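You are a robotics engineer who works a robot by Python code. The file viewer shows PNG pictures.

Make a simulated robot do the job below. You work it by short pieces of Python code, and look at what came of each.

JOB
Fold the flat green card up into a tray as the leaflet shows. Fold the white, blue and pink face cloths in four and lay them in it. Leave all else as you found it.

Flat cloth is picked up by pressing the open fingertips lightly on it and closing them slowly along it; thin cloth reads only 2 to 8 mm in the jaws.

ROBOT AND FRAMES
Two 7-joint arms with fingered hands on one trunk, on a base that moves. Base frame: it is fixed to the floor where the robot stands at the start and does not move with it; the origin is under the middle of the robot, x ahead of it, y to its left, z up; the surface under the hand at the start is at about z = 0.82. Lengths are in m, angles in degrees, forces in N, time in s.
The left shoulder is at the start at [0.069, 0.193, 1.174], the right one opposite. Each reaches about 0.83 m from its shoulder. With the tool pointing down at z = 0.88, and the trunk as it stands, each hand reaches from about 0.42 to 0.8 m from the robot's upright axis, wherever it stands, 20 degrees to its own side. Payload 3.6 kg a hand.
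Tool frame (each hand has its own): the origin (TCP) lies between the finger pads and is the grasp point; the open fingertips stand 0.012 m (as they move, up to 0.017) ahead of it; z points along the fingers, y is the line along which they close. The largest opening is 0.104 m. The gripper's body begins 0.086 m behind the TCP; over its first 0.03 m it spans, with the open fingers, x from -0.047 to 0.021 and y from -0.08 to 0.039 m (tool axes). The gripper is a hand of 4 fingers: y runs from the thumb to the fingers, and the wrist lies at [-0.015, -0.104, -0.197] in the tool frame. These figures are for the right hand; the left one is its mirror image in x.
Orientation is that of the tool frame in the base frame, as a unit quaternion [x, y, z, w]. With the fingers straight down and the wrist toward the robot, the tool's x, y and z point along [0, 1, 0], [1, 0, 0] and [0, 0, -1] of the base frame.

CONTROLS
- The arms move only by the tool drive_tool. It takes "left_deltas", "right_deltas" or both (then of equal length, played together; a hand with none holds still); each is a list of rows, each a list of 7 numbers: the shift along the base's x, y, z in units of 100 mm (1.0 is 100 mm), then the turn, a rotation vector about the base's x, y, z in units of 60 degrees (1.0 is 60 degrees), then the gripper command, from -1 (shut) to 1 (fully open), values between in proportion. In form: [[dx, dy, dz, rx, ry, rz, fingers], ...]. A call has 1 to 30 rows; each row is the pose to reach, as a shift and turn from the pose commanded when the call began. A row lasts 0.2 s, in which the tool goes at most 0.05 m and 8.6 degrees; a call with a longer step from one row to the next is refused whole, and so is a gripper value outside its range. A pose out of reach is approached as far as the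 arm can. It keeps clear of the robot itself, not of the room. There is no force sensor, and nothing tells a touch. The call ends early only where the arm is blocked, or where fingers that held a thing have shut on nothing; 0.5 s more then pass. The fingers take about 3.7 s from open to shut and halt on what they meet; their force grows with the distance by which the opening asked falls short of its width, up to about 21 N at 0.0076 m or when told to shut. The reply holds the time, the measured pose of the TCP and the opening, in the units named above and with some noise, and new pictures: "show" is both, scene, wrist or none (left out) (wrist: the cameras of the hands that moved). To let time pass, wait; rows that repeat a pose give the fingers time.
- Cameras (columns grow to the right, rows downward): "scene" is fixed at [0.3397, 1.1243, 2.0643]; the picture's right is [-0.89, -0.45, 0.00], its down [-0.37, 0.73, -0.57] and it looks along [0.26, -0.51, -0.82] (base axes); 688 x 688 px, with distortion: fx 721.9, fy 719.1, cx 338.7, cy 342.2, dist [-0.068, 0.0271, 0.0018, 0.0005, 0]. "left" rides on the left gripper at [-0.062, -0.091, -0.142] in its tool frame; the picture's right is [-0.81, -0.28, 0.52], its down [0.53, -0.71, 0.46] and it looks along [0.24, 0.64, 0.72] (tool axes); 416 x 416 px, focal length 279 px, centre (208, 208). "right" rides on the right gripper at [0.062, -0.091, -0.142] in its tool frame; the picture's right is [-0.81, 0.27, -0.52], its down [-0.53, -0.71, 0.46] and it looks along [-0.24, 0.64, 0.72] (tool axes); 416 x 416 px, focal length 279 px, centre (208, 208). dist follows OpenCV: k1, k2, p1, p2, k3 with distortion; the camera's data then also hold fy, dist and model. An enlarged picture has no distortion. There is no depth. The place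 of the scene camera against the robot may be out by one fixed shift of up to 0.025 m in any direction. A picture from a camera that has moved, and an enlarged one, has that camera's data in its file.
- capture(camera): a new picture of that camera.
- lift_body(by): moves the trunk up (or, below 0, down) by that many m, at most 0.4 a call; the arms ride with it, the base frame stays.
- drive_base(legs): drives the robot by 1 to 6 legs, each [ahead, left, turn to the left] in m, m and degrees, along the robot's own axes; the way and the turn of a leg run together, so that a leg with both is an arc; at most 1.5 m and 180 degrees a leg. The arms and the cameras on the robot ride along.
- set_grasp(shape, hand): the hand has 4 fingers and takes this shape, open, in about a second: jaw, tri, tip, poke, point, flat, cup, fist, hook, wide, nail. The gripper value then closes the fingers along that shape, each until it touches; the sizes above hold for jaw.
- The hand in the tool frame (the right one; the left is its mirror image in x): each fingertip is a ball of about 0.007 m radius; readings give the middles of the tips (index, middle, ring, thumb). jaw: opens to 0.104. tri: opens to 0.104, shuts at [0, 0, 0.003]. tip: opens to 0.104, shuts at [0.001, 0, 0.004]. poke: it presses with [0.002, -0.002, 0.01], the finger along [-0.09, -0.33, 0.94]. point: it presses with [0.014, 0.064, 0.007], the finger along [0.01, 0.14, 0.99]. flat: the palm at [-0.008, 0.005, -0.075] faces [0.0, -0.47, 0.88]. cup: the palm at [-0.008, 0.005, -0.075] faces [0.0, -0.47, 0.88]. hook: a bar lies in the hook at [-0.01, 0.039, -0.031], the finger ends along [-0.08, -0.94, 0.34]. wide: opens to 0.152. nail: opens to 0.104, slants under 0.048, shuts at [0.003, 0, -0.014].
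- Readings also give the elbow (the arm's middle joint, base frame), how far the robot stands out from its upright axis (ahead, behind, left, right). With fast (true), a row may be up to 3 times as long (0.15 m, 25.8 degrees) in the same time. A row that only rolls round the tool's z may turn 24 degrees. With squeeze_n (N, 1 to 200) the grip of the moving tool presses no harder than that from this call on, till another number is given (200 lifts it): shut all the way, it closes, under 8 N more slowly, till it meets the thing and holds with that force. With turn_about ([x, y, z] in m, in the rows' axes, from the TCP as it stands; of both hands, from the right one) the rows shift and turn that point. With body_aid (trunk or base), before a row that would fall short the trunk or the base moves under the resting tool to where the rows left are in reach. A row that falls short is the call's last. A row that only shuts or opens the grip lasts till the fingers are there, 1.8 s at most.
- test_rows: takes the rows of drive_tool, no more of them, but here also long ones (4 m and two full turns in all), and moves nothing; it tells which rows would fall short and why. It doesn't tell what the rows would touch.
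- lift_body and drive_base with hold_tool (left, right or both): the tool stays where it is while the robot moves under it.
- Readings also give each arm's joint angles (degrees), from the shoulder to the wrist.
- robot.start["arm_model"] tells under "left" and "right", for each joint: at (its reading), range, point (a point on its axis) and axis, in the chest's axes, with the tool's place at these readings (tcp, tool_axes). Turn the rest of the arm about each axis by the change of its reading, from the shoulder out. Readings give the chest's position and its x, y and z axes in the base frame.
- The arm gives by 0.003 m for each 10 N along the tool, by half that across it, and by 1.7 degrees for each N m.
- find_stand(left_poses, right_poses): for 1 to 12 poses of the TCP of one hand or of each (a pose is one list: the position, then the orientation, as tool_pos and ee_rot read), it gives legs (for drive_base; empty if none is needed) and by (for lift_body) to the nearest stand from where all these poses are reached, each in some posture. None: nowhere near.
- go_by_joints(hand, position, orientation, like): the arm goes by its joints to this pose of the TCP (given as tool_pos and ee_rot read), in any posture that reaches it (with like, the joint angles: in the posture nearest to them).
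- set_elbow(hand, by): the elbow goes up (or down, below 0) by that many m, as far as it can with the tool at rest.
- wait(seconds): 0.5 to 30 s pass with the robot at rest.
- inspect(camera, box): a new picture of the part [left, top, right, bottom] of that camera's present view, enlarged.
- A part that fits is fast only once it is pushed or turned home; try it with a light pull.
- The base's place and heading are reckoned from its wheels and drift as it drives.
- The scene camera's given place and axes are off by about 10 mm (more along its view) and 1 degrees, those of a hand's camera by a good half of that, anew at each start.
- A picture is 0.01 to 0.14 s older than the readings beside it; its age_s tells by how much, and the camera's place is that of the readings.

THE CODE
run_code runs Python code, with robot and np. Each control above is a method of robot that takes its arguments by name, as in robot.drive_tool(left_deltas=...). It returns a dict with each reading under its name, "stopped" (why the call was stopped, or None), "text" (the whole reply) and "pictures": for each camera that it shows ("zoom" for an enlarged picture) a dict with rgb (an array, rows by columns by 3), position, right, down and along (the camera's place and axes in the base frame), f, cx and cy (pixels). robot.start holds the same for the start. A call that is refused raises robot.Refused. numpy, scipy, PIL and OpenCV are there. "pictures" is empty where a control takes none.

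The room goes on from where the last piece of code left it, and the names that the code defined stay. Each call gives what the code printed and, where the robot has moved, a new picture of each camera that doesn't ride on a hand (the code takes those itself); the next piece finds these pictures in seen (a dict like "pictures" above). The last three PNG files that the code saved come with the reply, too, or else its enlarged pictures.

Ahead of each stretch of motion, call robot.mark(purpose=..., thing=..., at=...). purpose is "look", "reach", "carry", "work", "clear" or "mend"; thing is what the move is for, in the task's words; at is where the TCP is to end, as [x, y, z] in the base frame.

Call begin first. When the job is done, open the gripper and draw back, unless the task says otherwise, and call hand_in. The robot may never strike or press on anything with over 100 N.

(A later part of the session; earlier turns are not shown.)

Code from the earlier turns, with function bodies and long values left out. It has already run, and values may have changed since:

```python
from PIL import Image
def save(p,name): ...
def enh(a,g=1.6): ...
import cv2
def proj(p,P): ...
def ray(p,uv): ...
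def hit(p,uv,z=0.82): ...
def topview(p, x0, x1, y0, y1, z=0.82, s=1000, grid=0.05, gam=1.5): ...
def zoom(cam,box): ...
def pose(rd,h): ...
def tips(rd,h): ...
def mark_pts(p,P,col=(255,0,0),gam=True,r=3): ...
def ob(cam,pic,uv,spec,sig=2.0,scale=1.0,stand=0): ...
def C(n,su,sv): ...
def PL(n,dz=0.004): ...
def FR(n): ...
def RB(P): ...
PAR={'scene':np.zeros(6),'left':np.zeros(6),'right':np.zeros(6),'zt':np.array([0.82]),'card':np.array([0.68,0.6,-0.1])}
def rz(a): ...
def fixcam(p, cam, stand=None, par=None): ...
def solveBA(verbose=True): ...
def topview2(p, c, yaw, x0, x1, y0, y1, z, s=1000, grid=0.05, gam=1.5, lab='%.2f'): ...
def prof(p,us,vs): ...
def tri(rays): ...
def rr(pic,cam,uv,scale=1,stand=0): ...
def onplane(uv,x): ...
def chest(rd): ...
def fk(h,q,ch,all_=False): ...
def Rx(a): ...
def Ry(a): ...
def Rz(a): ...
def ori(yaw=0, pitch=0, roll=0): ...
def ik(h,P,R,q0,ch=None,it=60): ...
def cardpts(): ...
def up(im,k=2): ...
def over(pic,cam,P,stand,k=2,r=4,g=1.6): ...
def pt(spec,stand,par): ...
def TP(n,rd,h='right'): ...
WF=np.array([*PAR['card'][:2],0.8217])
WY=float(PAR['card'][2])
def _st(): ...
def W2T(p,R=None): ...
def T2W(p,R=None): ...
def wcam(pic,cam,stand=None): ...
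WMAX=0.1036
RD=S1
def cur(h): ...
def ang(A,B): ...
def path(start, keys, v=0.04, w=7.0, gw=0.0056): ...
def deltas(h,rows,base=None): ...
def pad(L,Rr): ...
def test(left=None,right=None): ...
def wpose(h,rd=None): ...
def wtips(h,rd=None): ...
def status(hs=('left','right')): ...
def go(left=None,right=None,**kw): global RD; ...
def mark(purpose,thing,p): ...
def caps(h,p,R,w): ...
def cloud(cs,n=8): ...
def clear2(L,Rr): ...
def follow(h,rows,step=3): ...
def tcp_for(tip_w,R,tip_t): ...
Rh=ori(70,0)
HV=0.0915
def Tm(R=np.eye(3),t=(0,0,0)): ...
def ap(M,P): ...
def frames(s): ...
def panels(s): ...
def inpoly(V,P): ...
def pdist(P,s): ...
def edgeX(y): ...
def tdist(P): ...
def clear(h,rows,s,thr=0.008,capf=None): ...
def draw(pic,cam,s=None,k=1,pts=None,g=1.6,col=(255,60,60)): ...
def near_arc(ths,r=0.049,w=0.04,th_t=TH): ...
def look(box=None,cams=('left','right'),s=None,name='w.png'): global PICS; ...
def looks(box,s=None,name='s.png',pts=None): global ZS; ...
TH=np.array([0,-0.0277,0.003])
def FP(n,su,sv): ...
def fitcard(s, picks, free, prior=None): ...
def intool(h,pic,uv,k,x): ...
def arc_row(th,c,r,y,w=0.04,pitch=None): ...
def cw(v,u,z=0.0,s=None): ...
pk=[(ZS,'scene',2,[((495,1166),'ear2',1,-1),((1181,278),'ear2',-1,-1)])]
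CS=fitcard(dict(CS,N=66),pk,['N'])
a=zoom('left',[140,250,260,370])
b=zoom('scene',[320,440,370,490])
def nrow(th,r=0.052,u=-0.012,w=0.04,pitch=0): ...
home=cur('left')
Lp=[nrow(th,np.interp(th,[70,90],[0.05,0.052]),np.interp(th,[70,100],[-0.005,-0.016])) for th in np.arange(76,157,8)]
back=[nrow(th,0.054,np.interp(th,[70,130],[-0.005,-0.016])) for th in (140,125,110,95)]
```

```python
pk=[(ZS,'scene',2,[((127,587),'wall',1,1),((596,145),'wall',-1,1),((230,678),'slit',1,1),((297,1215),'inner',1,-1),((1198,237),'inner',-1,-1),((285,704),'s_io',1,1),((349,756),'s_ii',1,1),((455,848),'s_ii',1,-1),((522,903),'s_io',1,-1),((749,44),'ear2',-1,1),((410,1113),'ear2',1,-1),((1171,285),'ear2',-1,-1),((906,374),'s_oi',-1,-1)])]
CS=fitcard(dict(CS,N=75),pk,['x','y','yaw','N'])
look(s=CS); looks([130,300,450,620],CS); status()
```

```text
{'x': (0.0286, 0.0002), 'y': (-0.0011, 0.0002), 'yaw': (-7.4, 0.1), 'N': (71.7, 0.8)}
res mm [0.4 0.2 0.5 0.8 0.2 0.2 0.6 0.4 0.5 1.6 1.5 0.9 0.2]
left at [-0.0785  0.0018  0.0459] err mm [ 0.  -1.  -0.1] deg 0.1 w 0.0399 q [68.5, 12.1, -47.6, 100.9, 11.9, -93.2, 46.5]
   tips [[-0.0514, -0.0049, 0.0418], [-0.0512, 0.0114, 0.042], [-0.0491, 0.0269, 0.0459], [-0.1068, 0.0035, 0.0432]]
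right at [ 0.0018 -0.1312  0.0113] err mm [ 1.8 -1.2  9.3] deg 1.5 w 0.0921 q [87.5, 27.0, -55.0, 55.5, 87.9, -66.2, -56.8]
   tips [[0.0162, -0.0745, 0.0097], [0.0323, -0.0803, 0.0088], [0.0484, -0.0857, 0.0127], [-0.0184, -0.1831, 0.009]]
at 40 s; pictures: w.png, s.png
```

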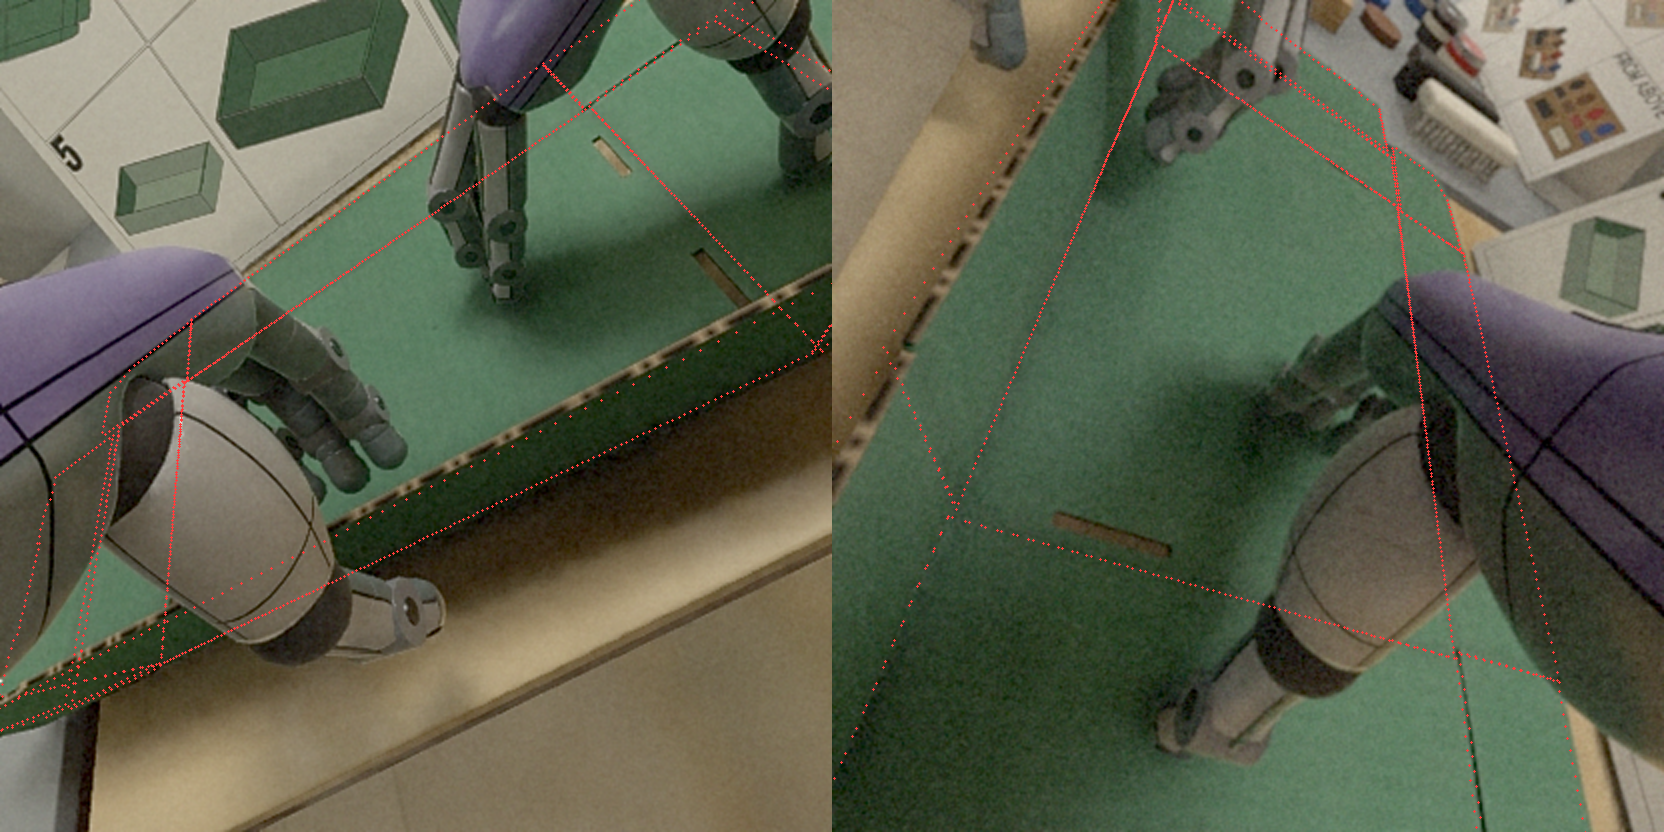

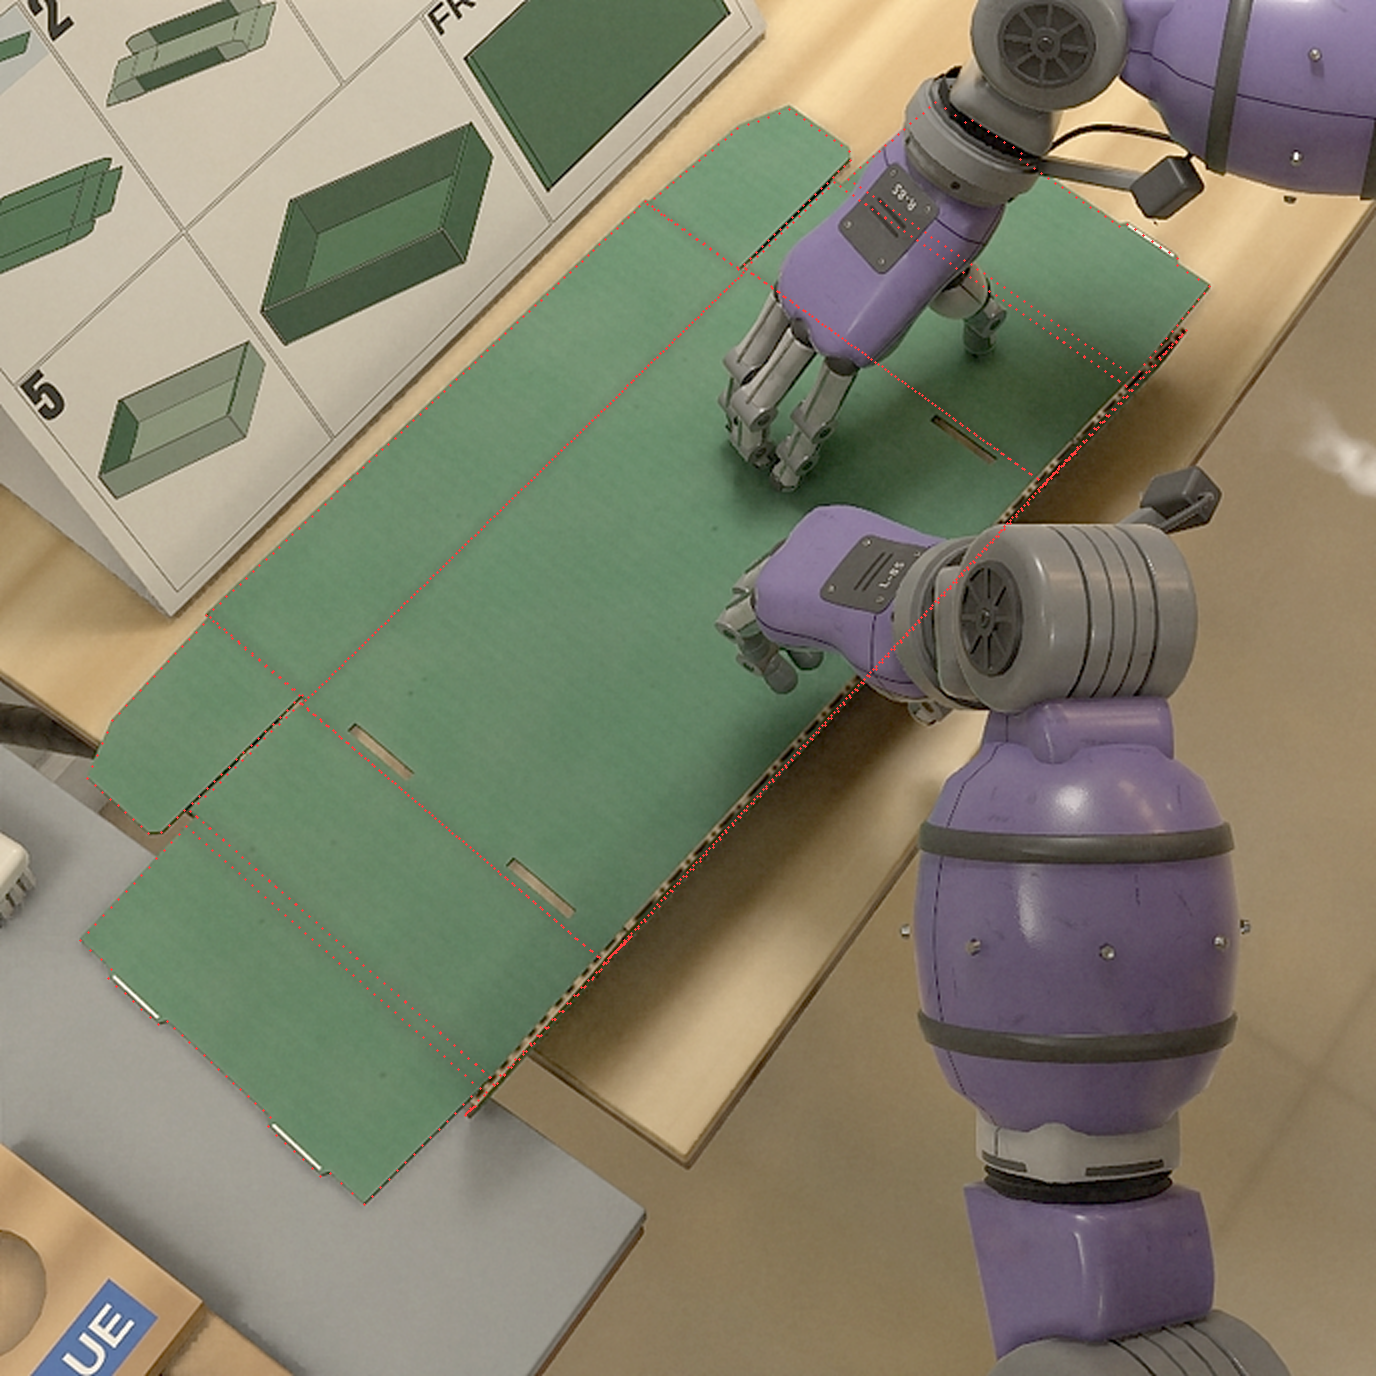

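```python
CS['N']=75
def wallpt(r,u,s=None):
    s=s or CS; return ap(frames(s)['N'],[-r,u,0])
Rg=ori(CS['yaw'],8)
pg=tcp_for(wallpt(0.045,-0.010),Rg,[0,0,0.003]); print(pg,cur('left')[0])
Lp=path(cur('left'),[(pg,Rg,0.02),(pg,Rg,0.0)],v=0.005); Lp+=[Lp[-1]]
Rp=path(cur('right'),[([0,-0.13,0.04],Rh,WMAX,0.02),([0.02,-0.16,0.12],ori(35,0),WMAX)])
clear2(Lp,Rp); clear('right',Rp[3:],CS); test(Lp,Rp)
mark('reach','green card near long wall',pg)
go(Lp,Rp,squeeze_n=12); status(); print(RD['left_fingertips'])
RD=robot.set_grasp(shape='hook',hand='right'); print(RD['text'])
look(s=CS); looks([200,270,480,550],CS,pts=np.vstack([wtips('left'),wtips('right')]))
```

```text
[-0.07535523  0.00241488  0.04723747] [-0.07847263  0.00283653  0.046     ]
hand-hand clearance (0.078, 1, 'index', 'index')
right near: {}
test 9 rows: every row is in reach
left fingertips at the last pose, as now bent (base frame): [[0.656, 0.627, 0.869], [0.66, 0.643, 0.869], [0.664, 0.659, 0.873], [0.605, 0.645, 0.862]]
right fingertips at the last pose, as now bent (base frame): [[0.757, 0.501, 0.938], [0.765, 0.486, 0.937], [0.775, 0.472, 0.941], [0.661, 0.442, 0.939]]
left at [-0.0749  0.0018  0.0479] err mm [ 0.5 -0.6  0.7] deg 0.1 w 0.001 q [65.4, 15.8, -49.3, 105.9, 8.1, -85.4, 45.7]
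   tips [[-0.0722, -0.0051, 0.0445], [-0.0694, 0.012, 0.0451], [-0.0687, 0.0286, 0.0478], [-0.0837, 0.0031, 0.0454]]
right at [ 0.0199 -0.1609  0.1202] err mm [-0.1 -0.9  0.2] deg 0.2 w 0.0983 q [94.6, 37.1, -57.4, 77.4, 69.4, -66.0, -2.9]
   tips [[0.064, -0.1226, 0.1173], [0.0741, -0.1356, 0.1168], [0.0841, -0.1502, 0.12], [-0.0291, -0.1952, 0.1179]]
[[-0.0065, 0.003, 0.0039], [0.0108, 0.0037, 0.0033], [0.0274, 0.0026, 0.0004], [0.0002, -0.0092, 0.0012]]
time: 46.9
left_tool_pos: [0.6314, 0.639, 0.8694]
left_ee_rot: [0.782, 0.619, 0.042, 0.055]
left_width: 0.001
left_shape: jaw
left_fingertips: [[-0.0065, 0.003, 0.0039], [0.0102, 0.0043, 0.003], [0.0274, 0.0026, 0.0004], [0.0007, -0.0099, 0.0029]]
left_joint angles: [65.4, 15.8, -49.3, 105.9, 8.1, -85.4, 45.7]
left_elbow: [0.379, 0.921, 0.944]
right_tool_pos: [0.709, 0.4676, 0.9418]
right_ee_rot: [0.506, 0.863, -0.001, 0.0]
right_width: 0.0399
right_shape: hook
right_fingertips: [[0.0079, 0.0366, -0.0139], [-0.0104, 0.0399, -0.0075], [-0.0279, 0.0343, -0.0142], [0.0494, 0.0493, -0.0418]]
right_joint angles: [94.6, 37.0, -57.4, 77.4, 69.4, -66.0, -2.9]
right_elbow: [0.36, 0.302, 1.086]
trunk travel left (down, up): [-0.407, 0.129]
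robot x, y, heading: [0.0832, 0.6925, -6.1]
stands out: [0.73, 0.26, 0.32, 0.44]
chest position: [0.1328, 0.6892, 1.1839]
chest axes: [[0.881, -0.0943, -0.4636], [0.1064, 0.9943, 0.0], [0.461, -0.0493, 0.886]]
at 47 s; pictures: scene, w.png, s.png
```

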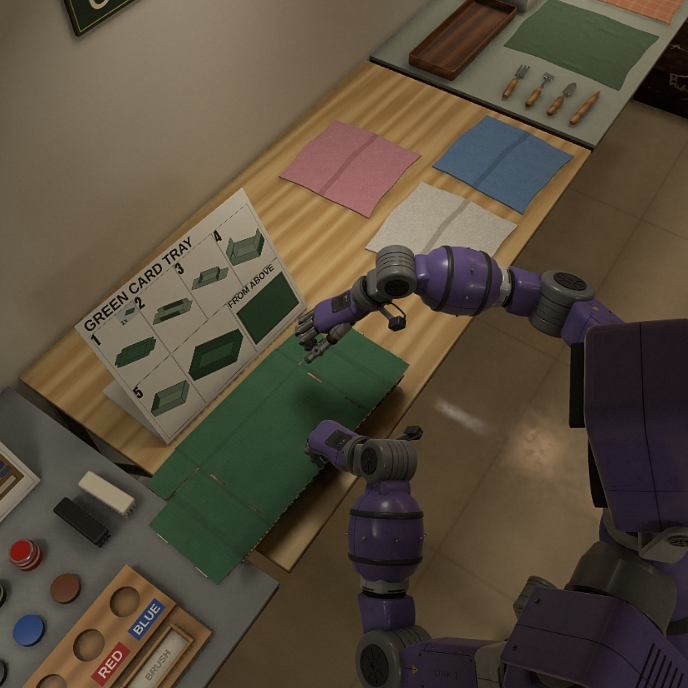

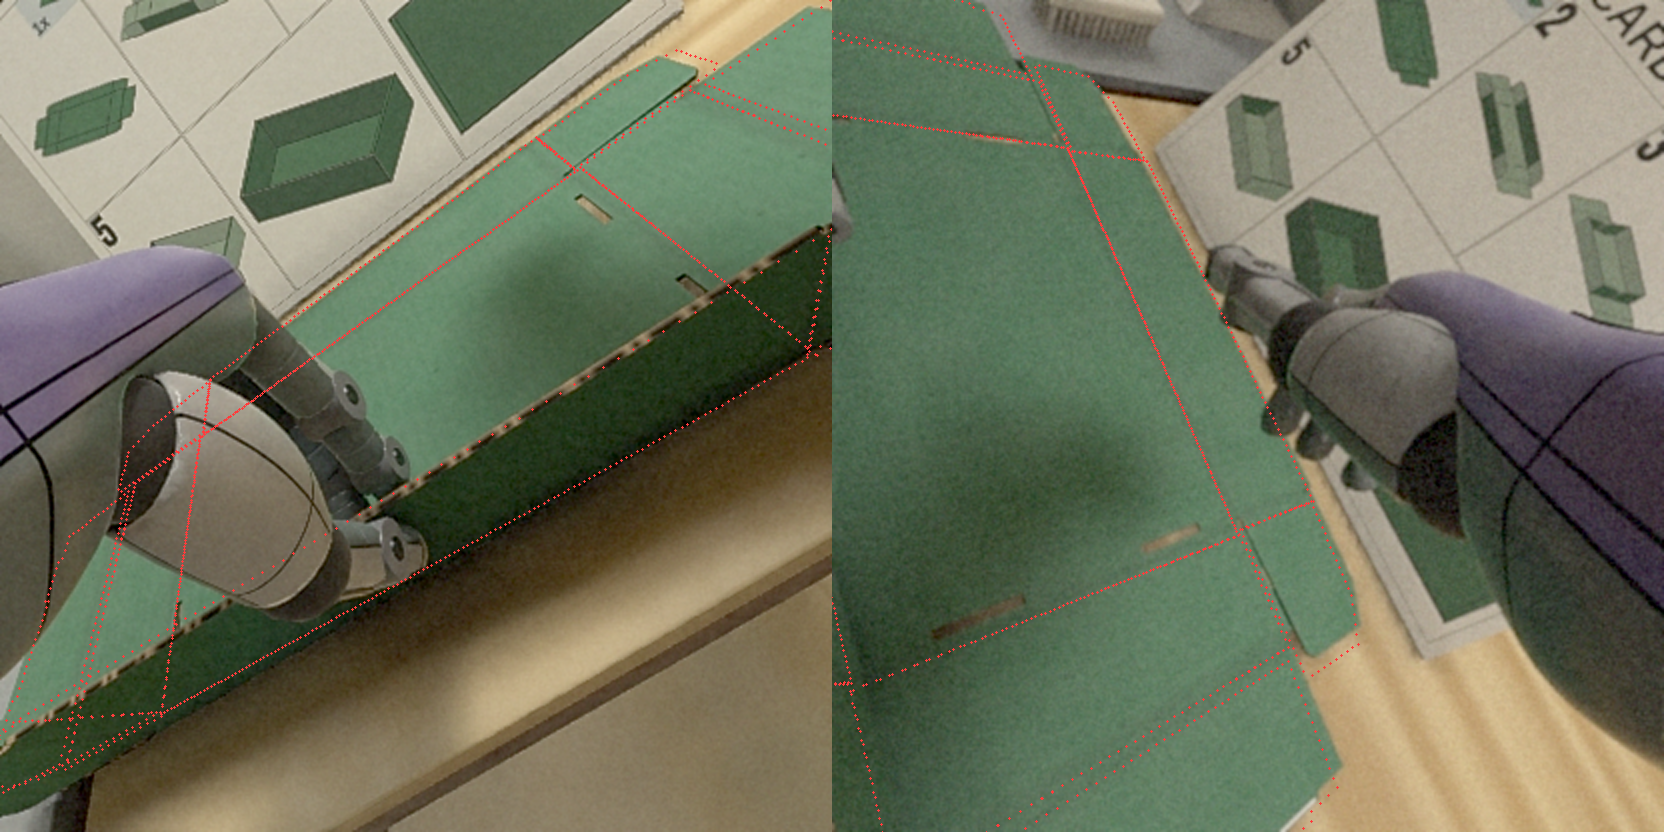

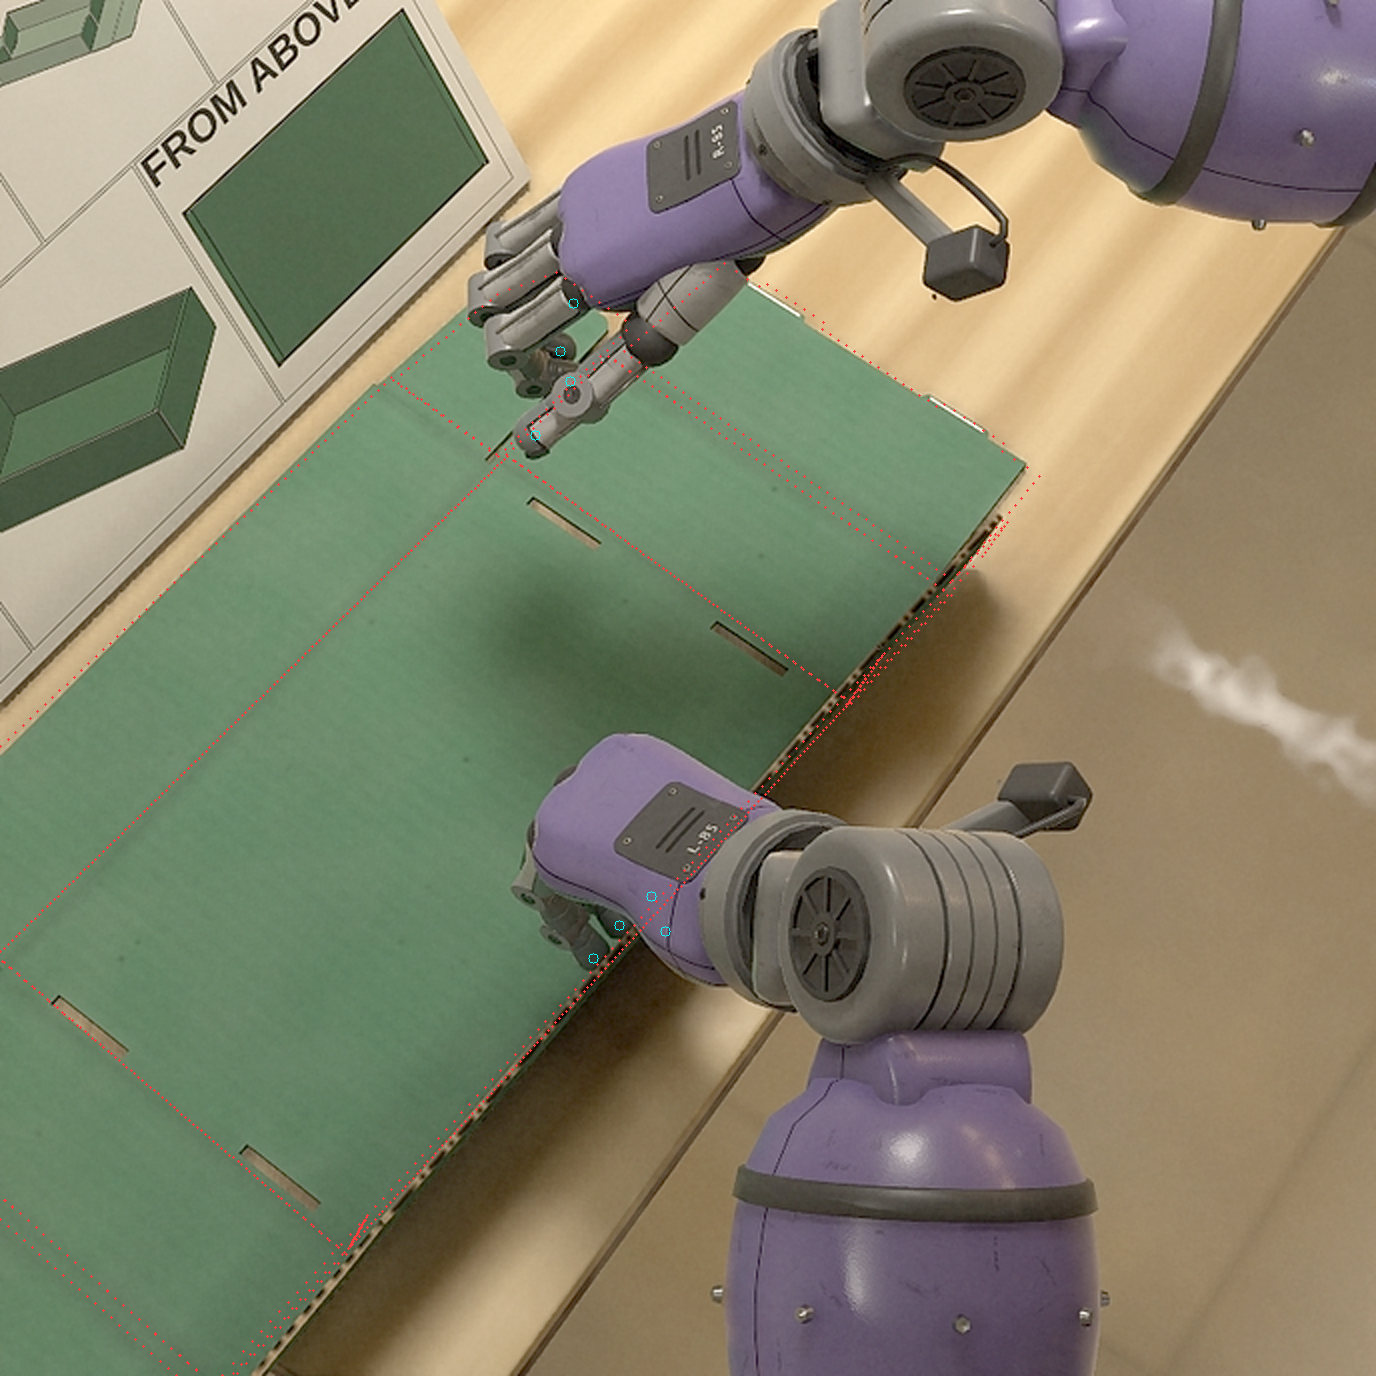

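```python
def intool2(h,pic,cam,uv,k,x):
    q=wcam(pic,cam); p,R=wpose(h); o=(q['position']-p)@R; d=ray(q,(np.array(uv,float)+.5)/k-.5)@R; return (o+d*(x-o[0])/d[0]).round(4)
for n,uv,x in [('iMCP',(574,295),0.012),('iPIP',(508,360),0.017),('iDIP',(531,390),0.017),('mPIP',(484,313),-0.002),('thIP',(572,397),0.049),('thMCP',(650,338),0.031),('thbase',(735,270),0.012)]: print(n,intool2('right',ZS,'scene',uv,2,x))
pk=[(ZS,'scene',2,[((375,384),'wall',-1,1),((487,459),'slit',-1,1),((1026,466),'inner',-1,-1),((57,995),'s_io',1,1),((128,1047),'s_ii',1,1),((246,1146),'s_ii',1,-1),((322,1200),'s_io',1,-1),((1000,517),'ear2',-1,-1),((717,622),'s_oi',-1,-1),((533,497),'s_oo',-1,1)])]
CS=fitcard(CS,pk,['x','y','yaw','N'])
p,R=wpose('left'); F=frames(CS)['N']; print('pinch in wall',(p+R@[0,-0.003,0.003]-F[:3,3])@F[:3,:3])
Image.fromarray(draw(zoom('scene',[285,295,365,375]),'scene',None,1,wtips('right'))).save('a.png')
```

```text
iMCP [ 0.012   0.0325 -0.0765]
iPIP [ 0.017   0.0585 -0.0436]
iDIP [ 0.017   0.051  -0.0228]
mPIP [-0.002   0.0669 -0.0475]
thIP [ 0.049   0.0347 -0.0653]
thMCP [ 0.031   0.0056 -0.0745]
thbase [ 0.012  -0.0262 -0.0878]
{'x': (0.0278, 0.0002), 'y': (0.0014, 0.0002), 'yaw': (-5.8, 0.1), 'N': (72.1, 0.9)}
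res mm [0.2 0.6 0.1 0.5 1.1 0.7 1.3 0.5 0.4 0.1]
pinch in wall [-0.04546071 -0.00987992  0.00085327]
at 47 s; pictures: a.png
```

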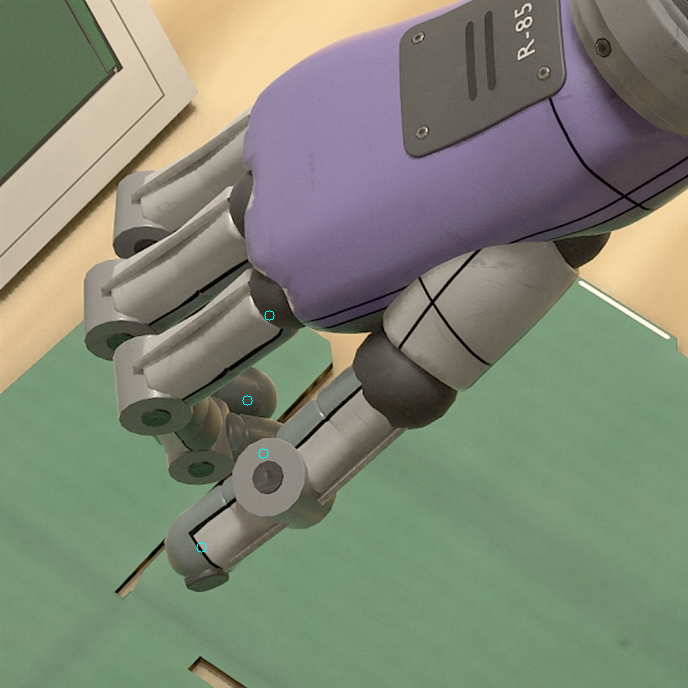

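```python
SHAPE={'left':'jaw','right':'hook'}
def caps(h,p,R,w):
    m=np.array([1,1,1] if h=='right' else [-1,1,1]); f=w/WMAX; y=0.0075+w/2
    if SHAPE[h]=='hook':
        ch={'index':[(0.005,0.032,-0.079),(0.008,0.059,-0.044),(0.008,0.051,-0.023),(0.008,0.0366,-0.0139)],'mid':[(-0.013,0.036,-0.085),(-0.011,0.067,-0.046),(-0.011,0.056,-0.017),(-0.0104,0.04,-0.0075)],
            'ring':[(-0.035,0.031,-0.079),(-0.031,0.057,-0.044),(-0.029,0.049,-0.023),(-0.028,0.0343,-0.0142)],'th':[(0.012,-0.026,-0.088),(0.031,0.0056,-0.0745),(0.043,0.033,-0.062),(0.0494,0.0493,-0.0418)]}
    else:
        I=lambda a,b,c:[np.interp(f,[0,0.386,1],[a[i],b[i],c[i]]) for i in range(3)]
        ch={'index':[(0.005,0.031,-0.079),I((0.006,0.031,-0.035),(0.006,0.044,-0.037),(0.006,0.044,-0.037)),I((0.006,0.017,-0.011),(0.006,0.037,-0.012),(0.006,0.052,-0.013)),(0.006,y,0.004)],
            'mid':[(-0.013,0.036,-0.085),I((-0.011,0.042,-0.038),(-0.011,0.055,-0.041),(-0.011,0.063,-0.044)),I((-0.011,0.02,-0.011),(-0.011,0.04,-0.011),(-0.011,0.065,-0.013)),(-0.011,y,0.004)],
            'ring':[(-0.035,0.031,-0.079),I((-0.031,0.033,-0.037),(-0.031,0.046,-0.039),(-0.031,0.048,-0.04)),I((-0.029,0.018,-0.013),(-0.029,0.038,-0.015),(-0.029,0.054,-0.016)),(-0.028,y,0.0)],
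            'th':[(0,-0.027,-0.087),I((0,-0.034,-0.05),(0,-0.043,-0.052),(0,-0.042,-0.049)),I((0,-0.023,-0.018),(0,-0.039,-0.021),(0,-0.053,-0.019)),(0,-y,0.003)]}
    L=[(n+str(i),c[i],c[i+1],[0.016 if n=='th' else 0.0095,0.009,0.0075][i]) for n,c in ch.items() for i in range(3)]
    L+=[('palm1',(0.003,0.022,-0.092),(0.0,-0.05,-0.135),0.022),('palm2',(-0.028,0.022,-0.092),(-0.028,-0.05,-0.135),0.022),
       ('wrist',(-0.015,-0.068,-0.149),(-0.015,-0.104,-0.197),0.042),('cam',(0.062,-0.10,-0.158),(0.03,-0.08,-0.15),0.02)]
    return [(n,p+R@(np.array(a)*m),p+R@(np.array(b)*m),r) for n,a,b,r in L]
def leaf_clear(h,rows):
    A,B,Cc=[rz(-WY)@(PAR['f_'+n]-WF) for n in('leafB','leafC','leafTL')]; n=np.cross(B-A,Cc-A); n/=np.linalg.norm(n); n*=np.sign(-n[0])
    print('leaflet clearance',round(min(((lambda c:((c[0]-A)@n-c[1]).min())(cloud(caps(h,*r_)))) for r_ in rows),3))
def carry(h,s0,s1,pose_=None,part='base'):
    p,R,w=pose_ or cur(h); M=frames(s1)[part]@np.linalg.inv(frames(s0)[part]); return (ap(M,p),M[:3,:3]@R,w)
C1=dict(CS,x=-0.031,y=-0.015,yaw=-1.8)
k1=carry('left',CS,C1); k2=(k1[0]+Rz(-1.8)@[-0.011,0,-0.0062],ori(-1.8,20),0.0); k1=(k1[0],ori(-1.8,8),0.0)
Lp=path(cur('left'),[k1,(*k2,0.004)],v=0.012)
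HI=np.array([0.0079,0.0366,-0.0139]); UB=-0.025
Rk=ori(-1.8,-10); pk0=tcp_for(cw(0.156+0.016,UB+0.008,0.024,C1),Rk,HI)
Rp=path(cur('right'),[(pk0+[0,-0.01,0.065],ori(5,-8),WMAX),(pk0,Rk,WMAX,0.018)],v=0.03); Rp=[cur('right')]*max(0,len(Lp)-len(Rp)+2)+Rp
print(len(Lp),len(Rp)); test(Lp,Rp); clear2(Lp,Rp); leaf_clear('right',Rp); clear('right',Rp[-6:],dict(C1,tilt=9.5,z=0.016))
```

```text
9 11
test 11 rows: right hand would fall short: row 8, 9, 10, 11 (row 8: the arm is stretched; short by 0.004 m and 1.0 degrees; the last pose is in reach with the trunk moved by -0.05 m; with body_aid the robot looks for a place from which the rows are in reach)
left fingertips at the last pose, as now bent (base frame): [[0.563, 0.616, 0.86], [0.566, 0.632, 0.861], [0.566, 0.649, 0.864], [0.551, 0.624, 0.857]]
right fingertips at the last pose, as now bent (base frame): [[0.841, 0.577, 0.846], [0.842, 0.559, 0.839], [0.833, 0.542, 0.846], [0.864, 0.616, 0.871]]
hand-hand clearance (0.109, 0, 'palm1', 'th2')
leaflet clearance 0.029
right near: {}
at 47 s; pictures: scene
```

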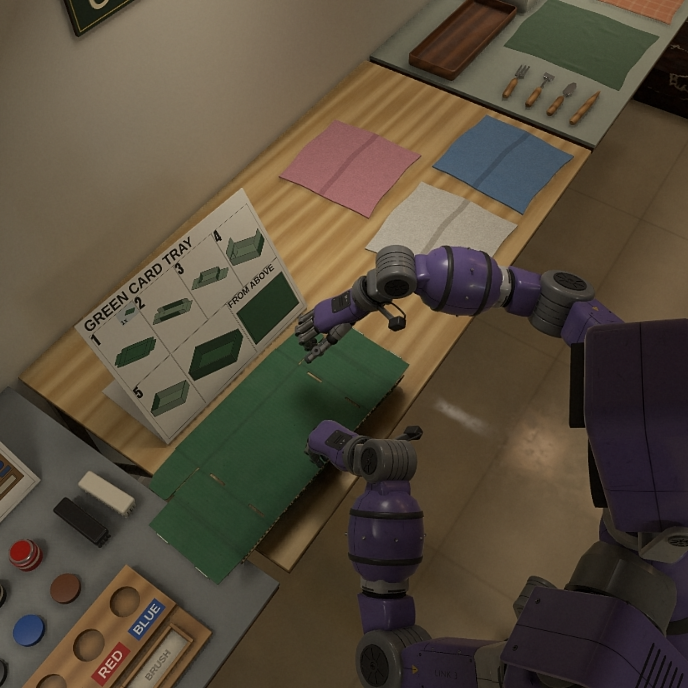

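```python
C1=dict(CS,x=-0.033,y=-0.03,yaw=-1.8); UB=-0.035
k1=carry('left',CS,C1); k2=(k1[0]+Rz(-1.8)@[-0.011,0,-0.0062],ori(-1.8,20),0.0); k1=(k1[0],ori(-1.8,8),0.0)
Lp=path(cur('left'),[k1,(*k2,0.004)],v=0.012)
for pit in(-6,-3):
    Rk=ori(-1.8,pit); pk0=tcp_for(cw(0.156+0.012,UB+0.008,0.024,C1),Rk,HI)
    Rp=path(cur('right'),[(pk0+[0,-0.01,0.065],ori(5,pit+2),WMAX),(pk0,Rk,WMAX,0.018)],v=0.03); Rp=[cur('right')]*max(0,len(Lp)-len(Rp)+2)+Rp
    test(Lp,Rp); print(ik('right',*W2T(pk0,Rk),RD['right_joint angles'],chest(RD)))
clear2(Lp,Rp); leaf_clear('right',Rp); clear('right',Rp[-6:],dict(C1,tilt=9.5,z=0.016))
```

```text
test 12 rows: every row is in reach
left fingertips at the last pose, as now bent (base frame): [[0.559, 0.601, 0.86], [0.562, 0.618, 0.861], [0.563, 0.635, 0.864], [0.548, 0.609, 0.857]]
right fingertips at the last pose, as now bent (base frame): [[0.832, 0.553, 0.846], [0.833, 0.535, 0.839], [0.825, 0.518, 0.846], [0.853, 0.592, 0.872]]
(array([ 99.16031025,   1.12860272, -65.91202136,  27.5171957 ,  45.40302274, -56.50738239,  30.94107814]), np.float64(2.6304891492691855e-16), np.float64(24.128602717365474))
test 12 rows: every row is in reach
left fingertips at the last pose, as now bent (base frame): [[0.559, 0.601, 0.86], [0.562, 0.618, 0.861], [0.563, 0.635, 0.864], [0.548, 0.609, 0.857]]
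right fingertips at the last pose, as now bent (base frame): [[0.832, 0.553, 0.846], [0.834, 0.535, 0.839], [0.825, 0.518, 0.846], [0.852, 0.592, 0.873]]
(array([ 96.73000848,   4.77361783, -66.28644079,  36.12826609,  41.06207742, -56.52665101,  36.352049  ]), np.float64(1.8582883799169058e-16), np.float64(27.773617827783134))
hand-hand clearance (0.106, 5, 'palm1', 'cam')
leaflet clearance 0.035
right near: {'F': (0.005, 4, 'ring2')}
at 47 s; pictures: scene
```

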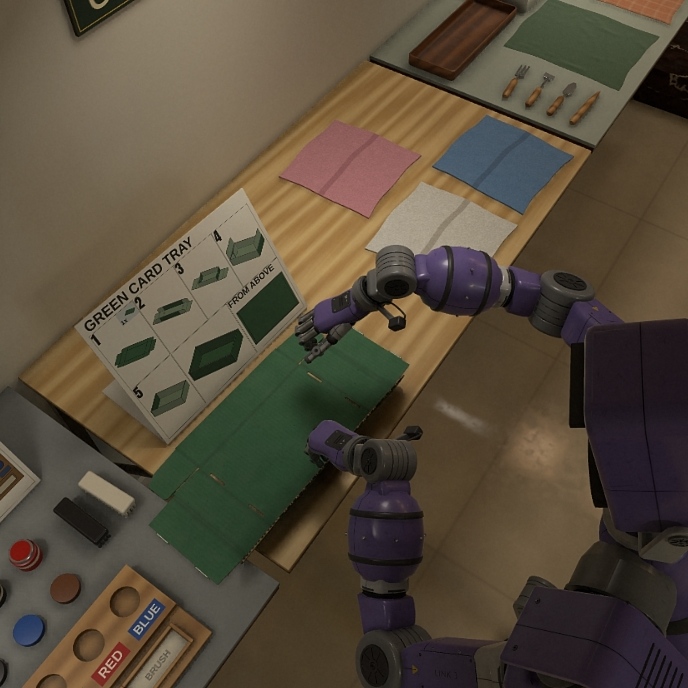

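```python
Rk=ori(-1.8,-6); pk0=tcp_for(cw(0.156+0.012,UB+0.008,0.024,C1),Rk,HI)
Rp=path(cur('right'),[(pk0+[0,-0.004,0.055],ori(0,-5),WMAX)],v=0.02)
mark('carry','green card',k2[0])
go(Lp,Rp); status()
CS=dict(C1,tilt=9,z=0.0008+HV*np.sin(np.radians(9)),N=66)
look(s=CS); looks([150,300,470,620],CS,pts=np.vstack([wtips('left'),wtips('right')]))
```

```text
left at [-0.1478 -0.0371  0.0435] err mm [-0.8 -1.3  2.5] deg 0.3 w 0.0 q [57.0, 13.8, -62.9, 118.1, -18.0, -91.7, 60.4]
   tips [[-0.1429, -0.0423, 0.0415], [-0.1431, -0.0265, 0.0425], [-0.1455, -0.0096, 0.0439], [-0.156, -0.0361, 0.0374]]
right at [ 0.0961 -0.0738  0.0688] err mm [ 0.1 -0.8 -0.2] deg 0.2 w 0.0399 q [101.2, 7.2, -63.6, 40.9, 44.8, -64.6, 32.1]
   tips [[0.1311, -0.0659, 0.0836], [0.1344, -0.0834, 0.0755], [0.1281, -0.1028, 0.0808], [0.1465, -0.0249, 0.1059]]
at 49 s; pictures: scene, w.png, s.png
```

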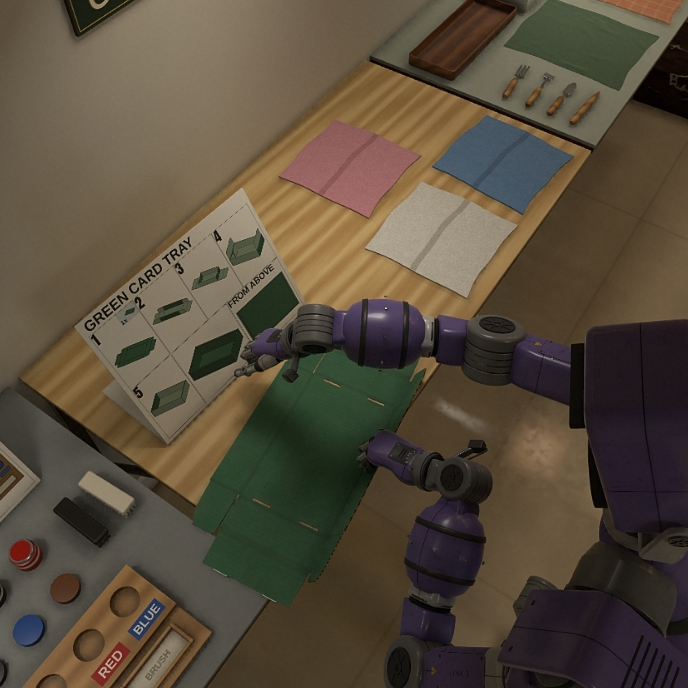

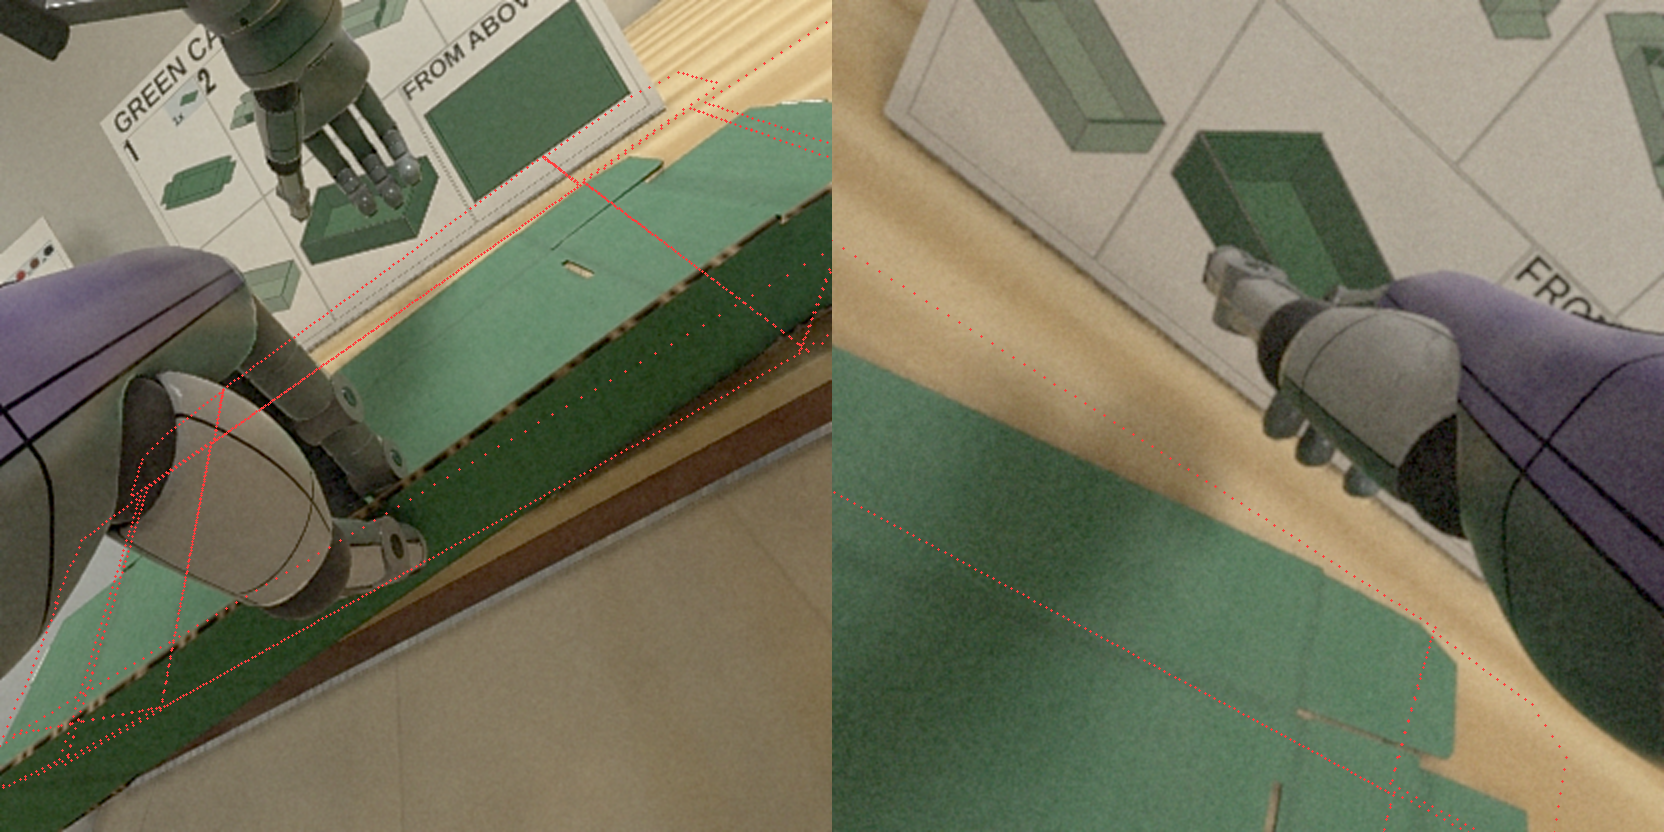

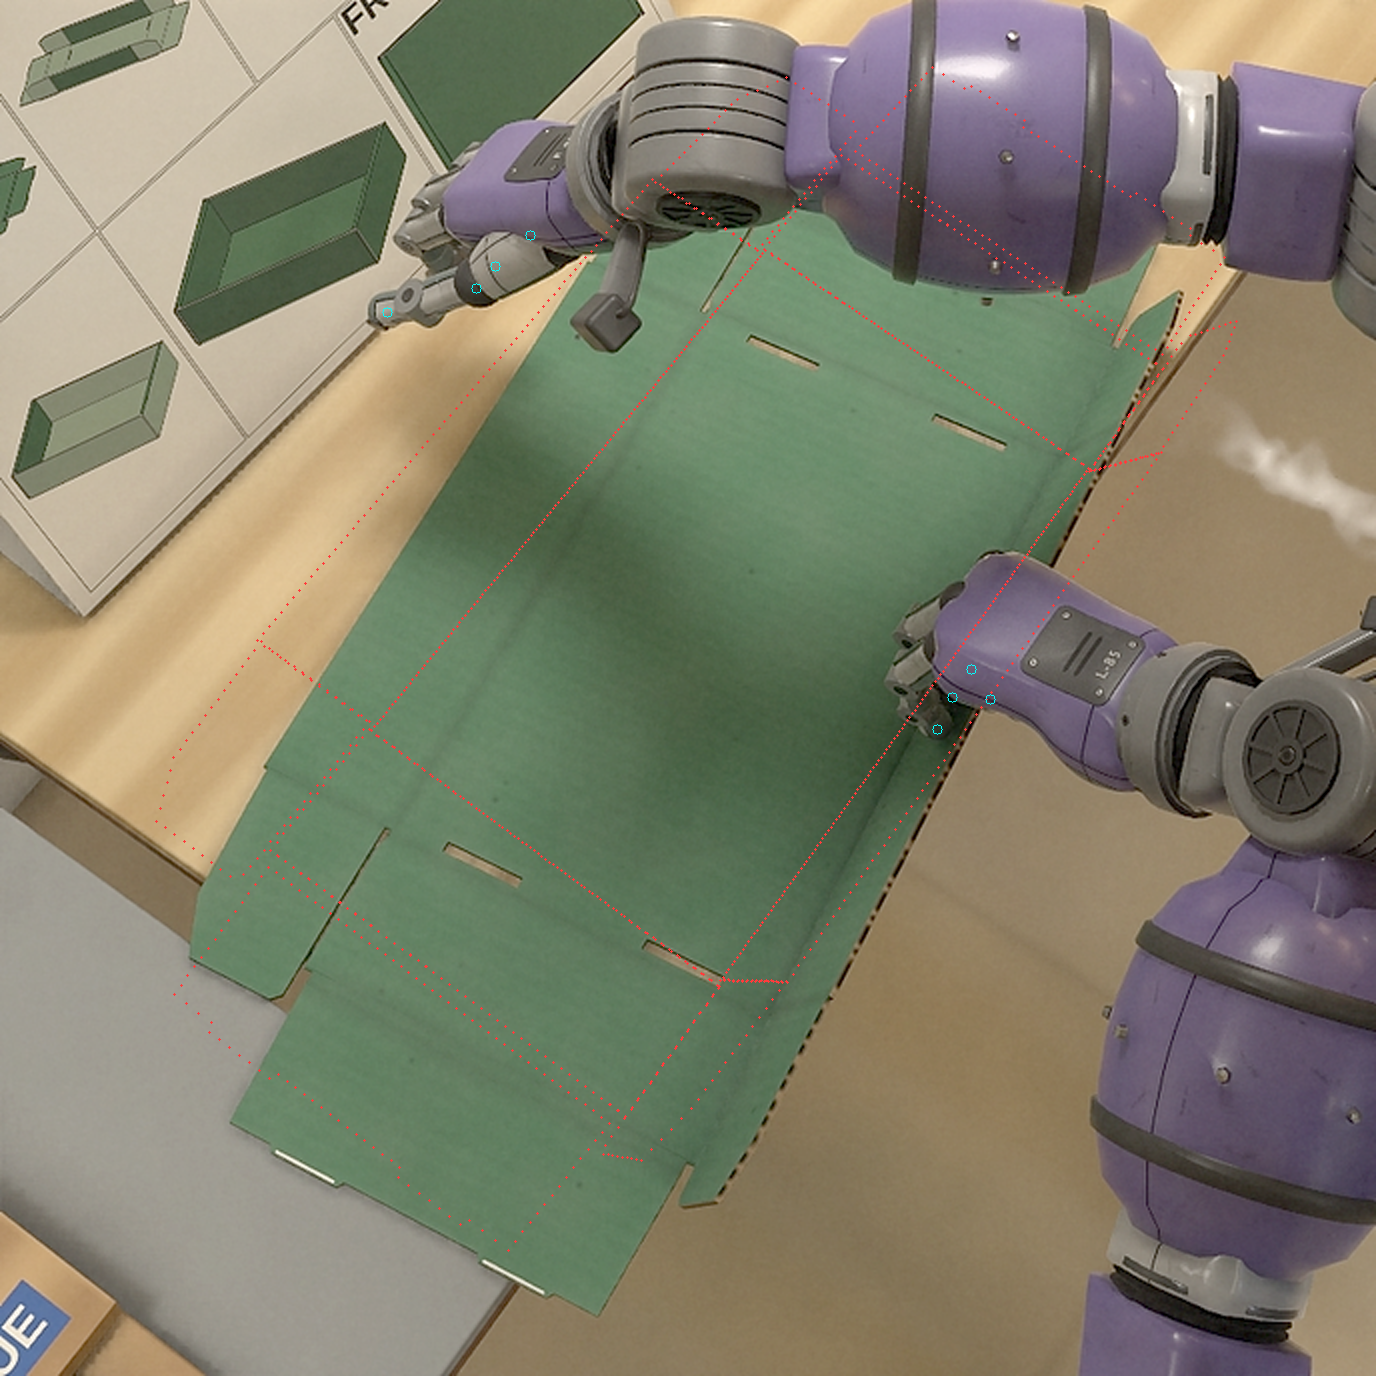

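```python
pk=[(ZS,'scene',2,[((265,768),'wall',1,1),((388,830),'slit',1,1),((704,311),'slit',-1,1),((230,1122),'inner',1,1),((599,1315),'inner',1,-1),((190,957),'ear2',1,1),((448,843),'s_io',1,1),((523,877),'s_ii',1,1),((648,939),'s_ii',1,-1),((719,1201),'ear2',1,-1),((1178,292),'ear2',-1,-1),((936,414),'s_oi',-1,-1),((1008,442),'s_oo',-1,-1),((751,335),'s_oo',-1,1),((820,362),'s_oi',-1,1)]),
 (PICS['right'],'right',2,[((1324-832,569),'wall',-1,1),((1297-832,712),'slit',-1,1),((1456-832,664),'ear2',-1,1)]),
 (PICS['left'],'left',2,[((552,249),'slit',-1,1),((779,215),'wall',-1,-1)])]
CS=fitcard(dict(CS,yaw=6,tilt=0,z=0.001,N=72),pk,['x','y','z','yaw','tilt','roll','N'])
p,R=wpose('left'); F=frames(CS)['N']; print('tips in wall',((wtips('left')-F[:3,3])@F[:3,:3]).round(4)); print(panels(CS)['base'].round(4))
look(s=CS)
```

```text
{'x': (-0.0385, 0.0003), 'y': (-0.0156, 0.0003), 'z': (0.0004, 0.0008), 'yaw': (6.1, 0.1), 'tilt': (0.3, 0.2), 'roll': (0.1, 0.2), 'N': (62.6, 0.9)}
res mm [0.4 0.4 0.7 0.6 0.6 0.4 0.4 0.7 0.3 1.  1.2 0.7 1.6 0.6 1.3 0.5 1.5 1.1 1.4 2. ]
tips in wall [[-0.0439 -0.0154  0.0059]
 [-0.0441  0.0004  0.0077]
 [-0.0456  0.0174  0.0078]
 [-0.046  -0.0078 -0.007 ]]
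[[-0.1137 -0.172  -0.0003]
 [-0.1452  0.1213  0.0002]
 [ 0.0368  0.1408  0.0011]
 [ 0.0683 -0.1525  0.0006]]
at 49 s; pictures: w.png
```

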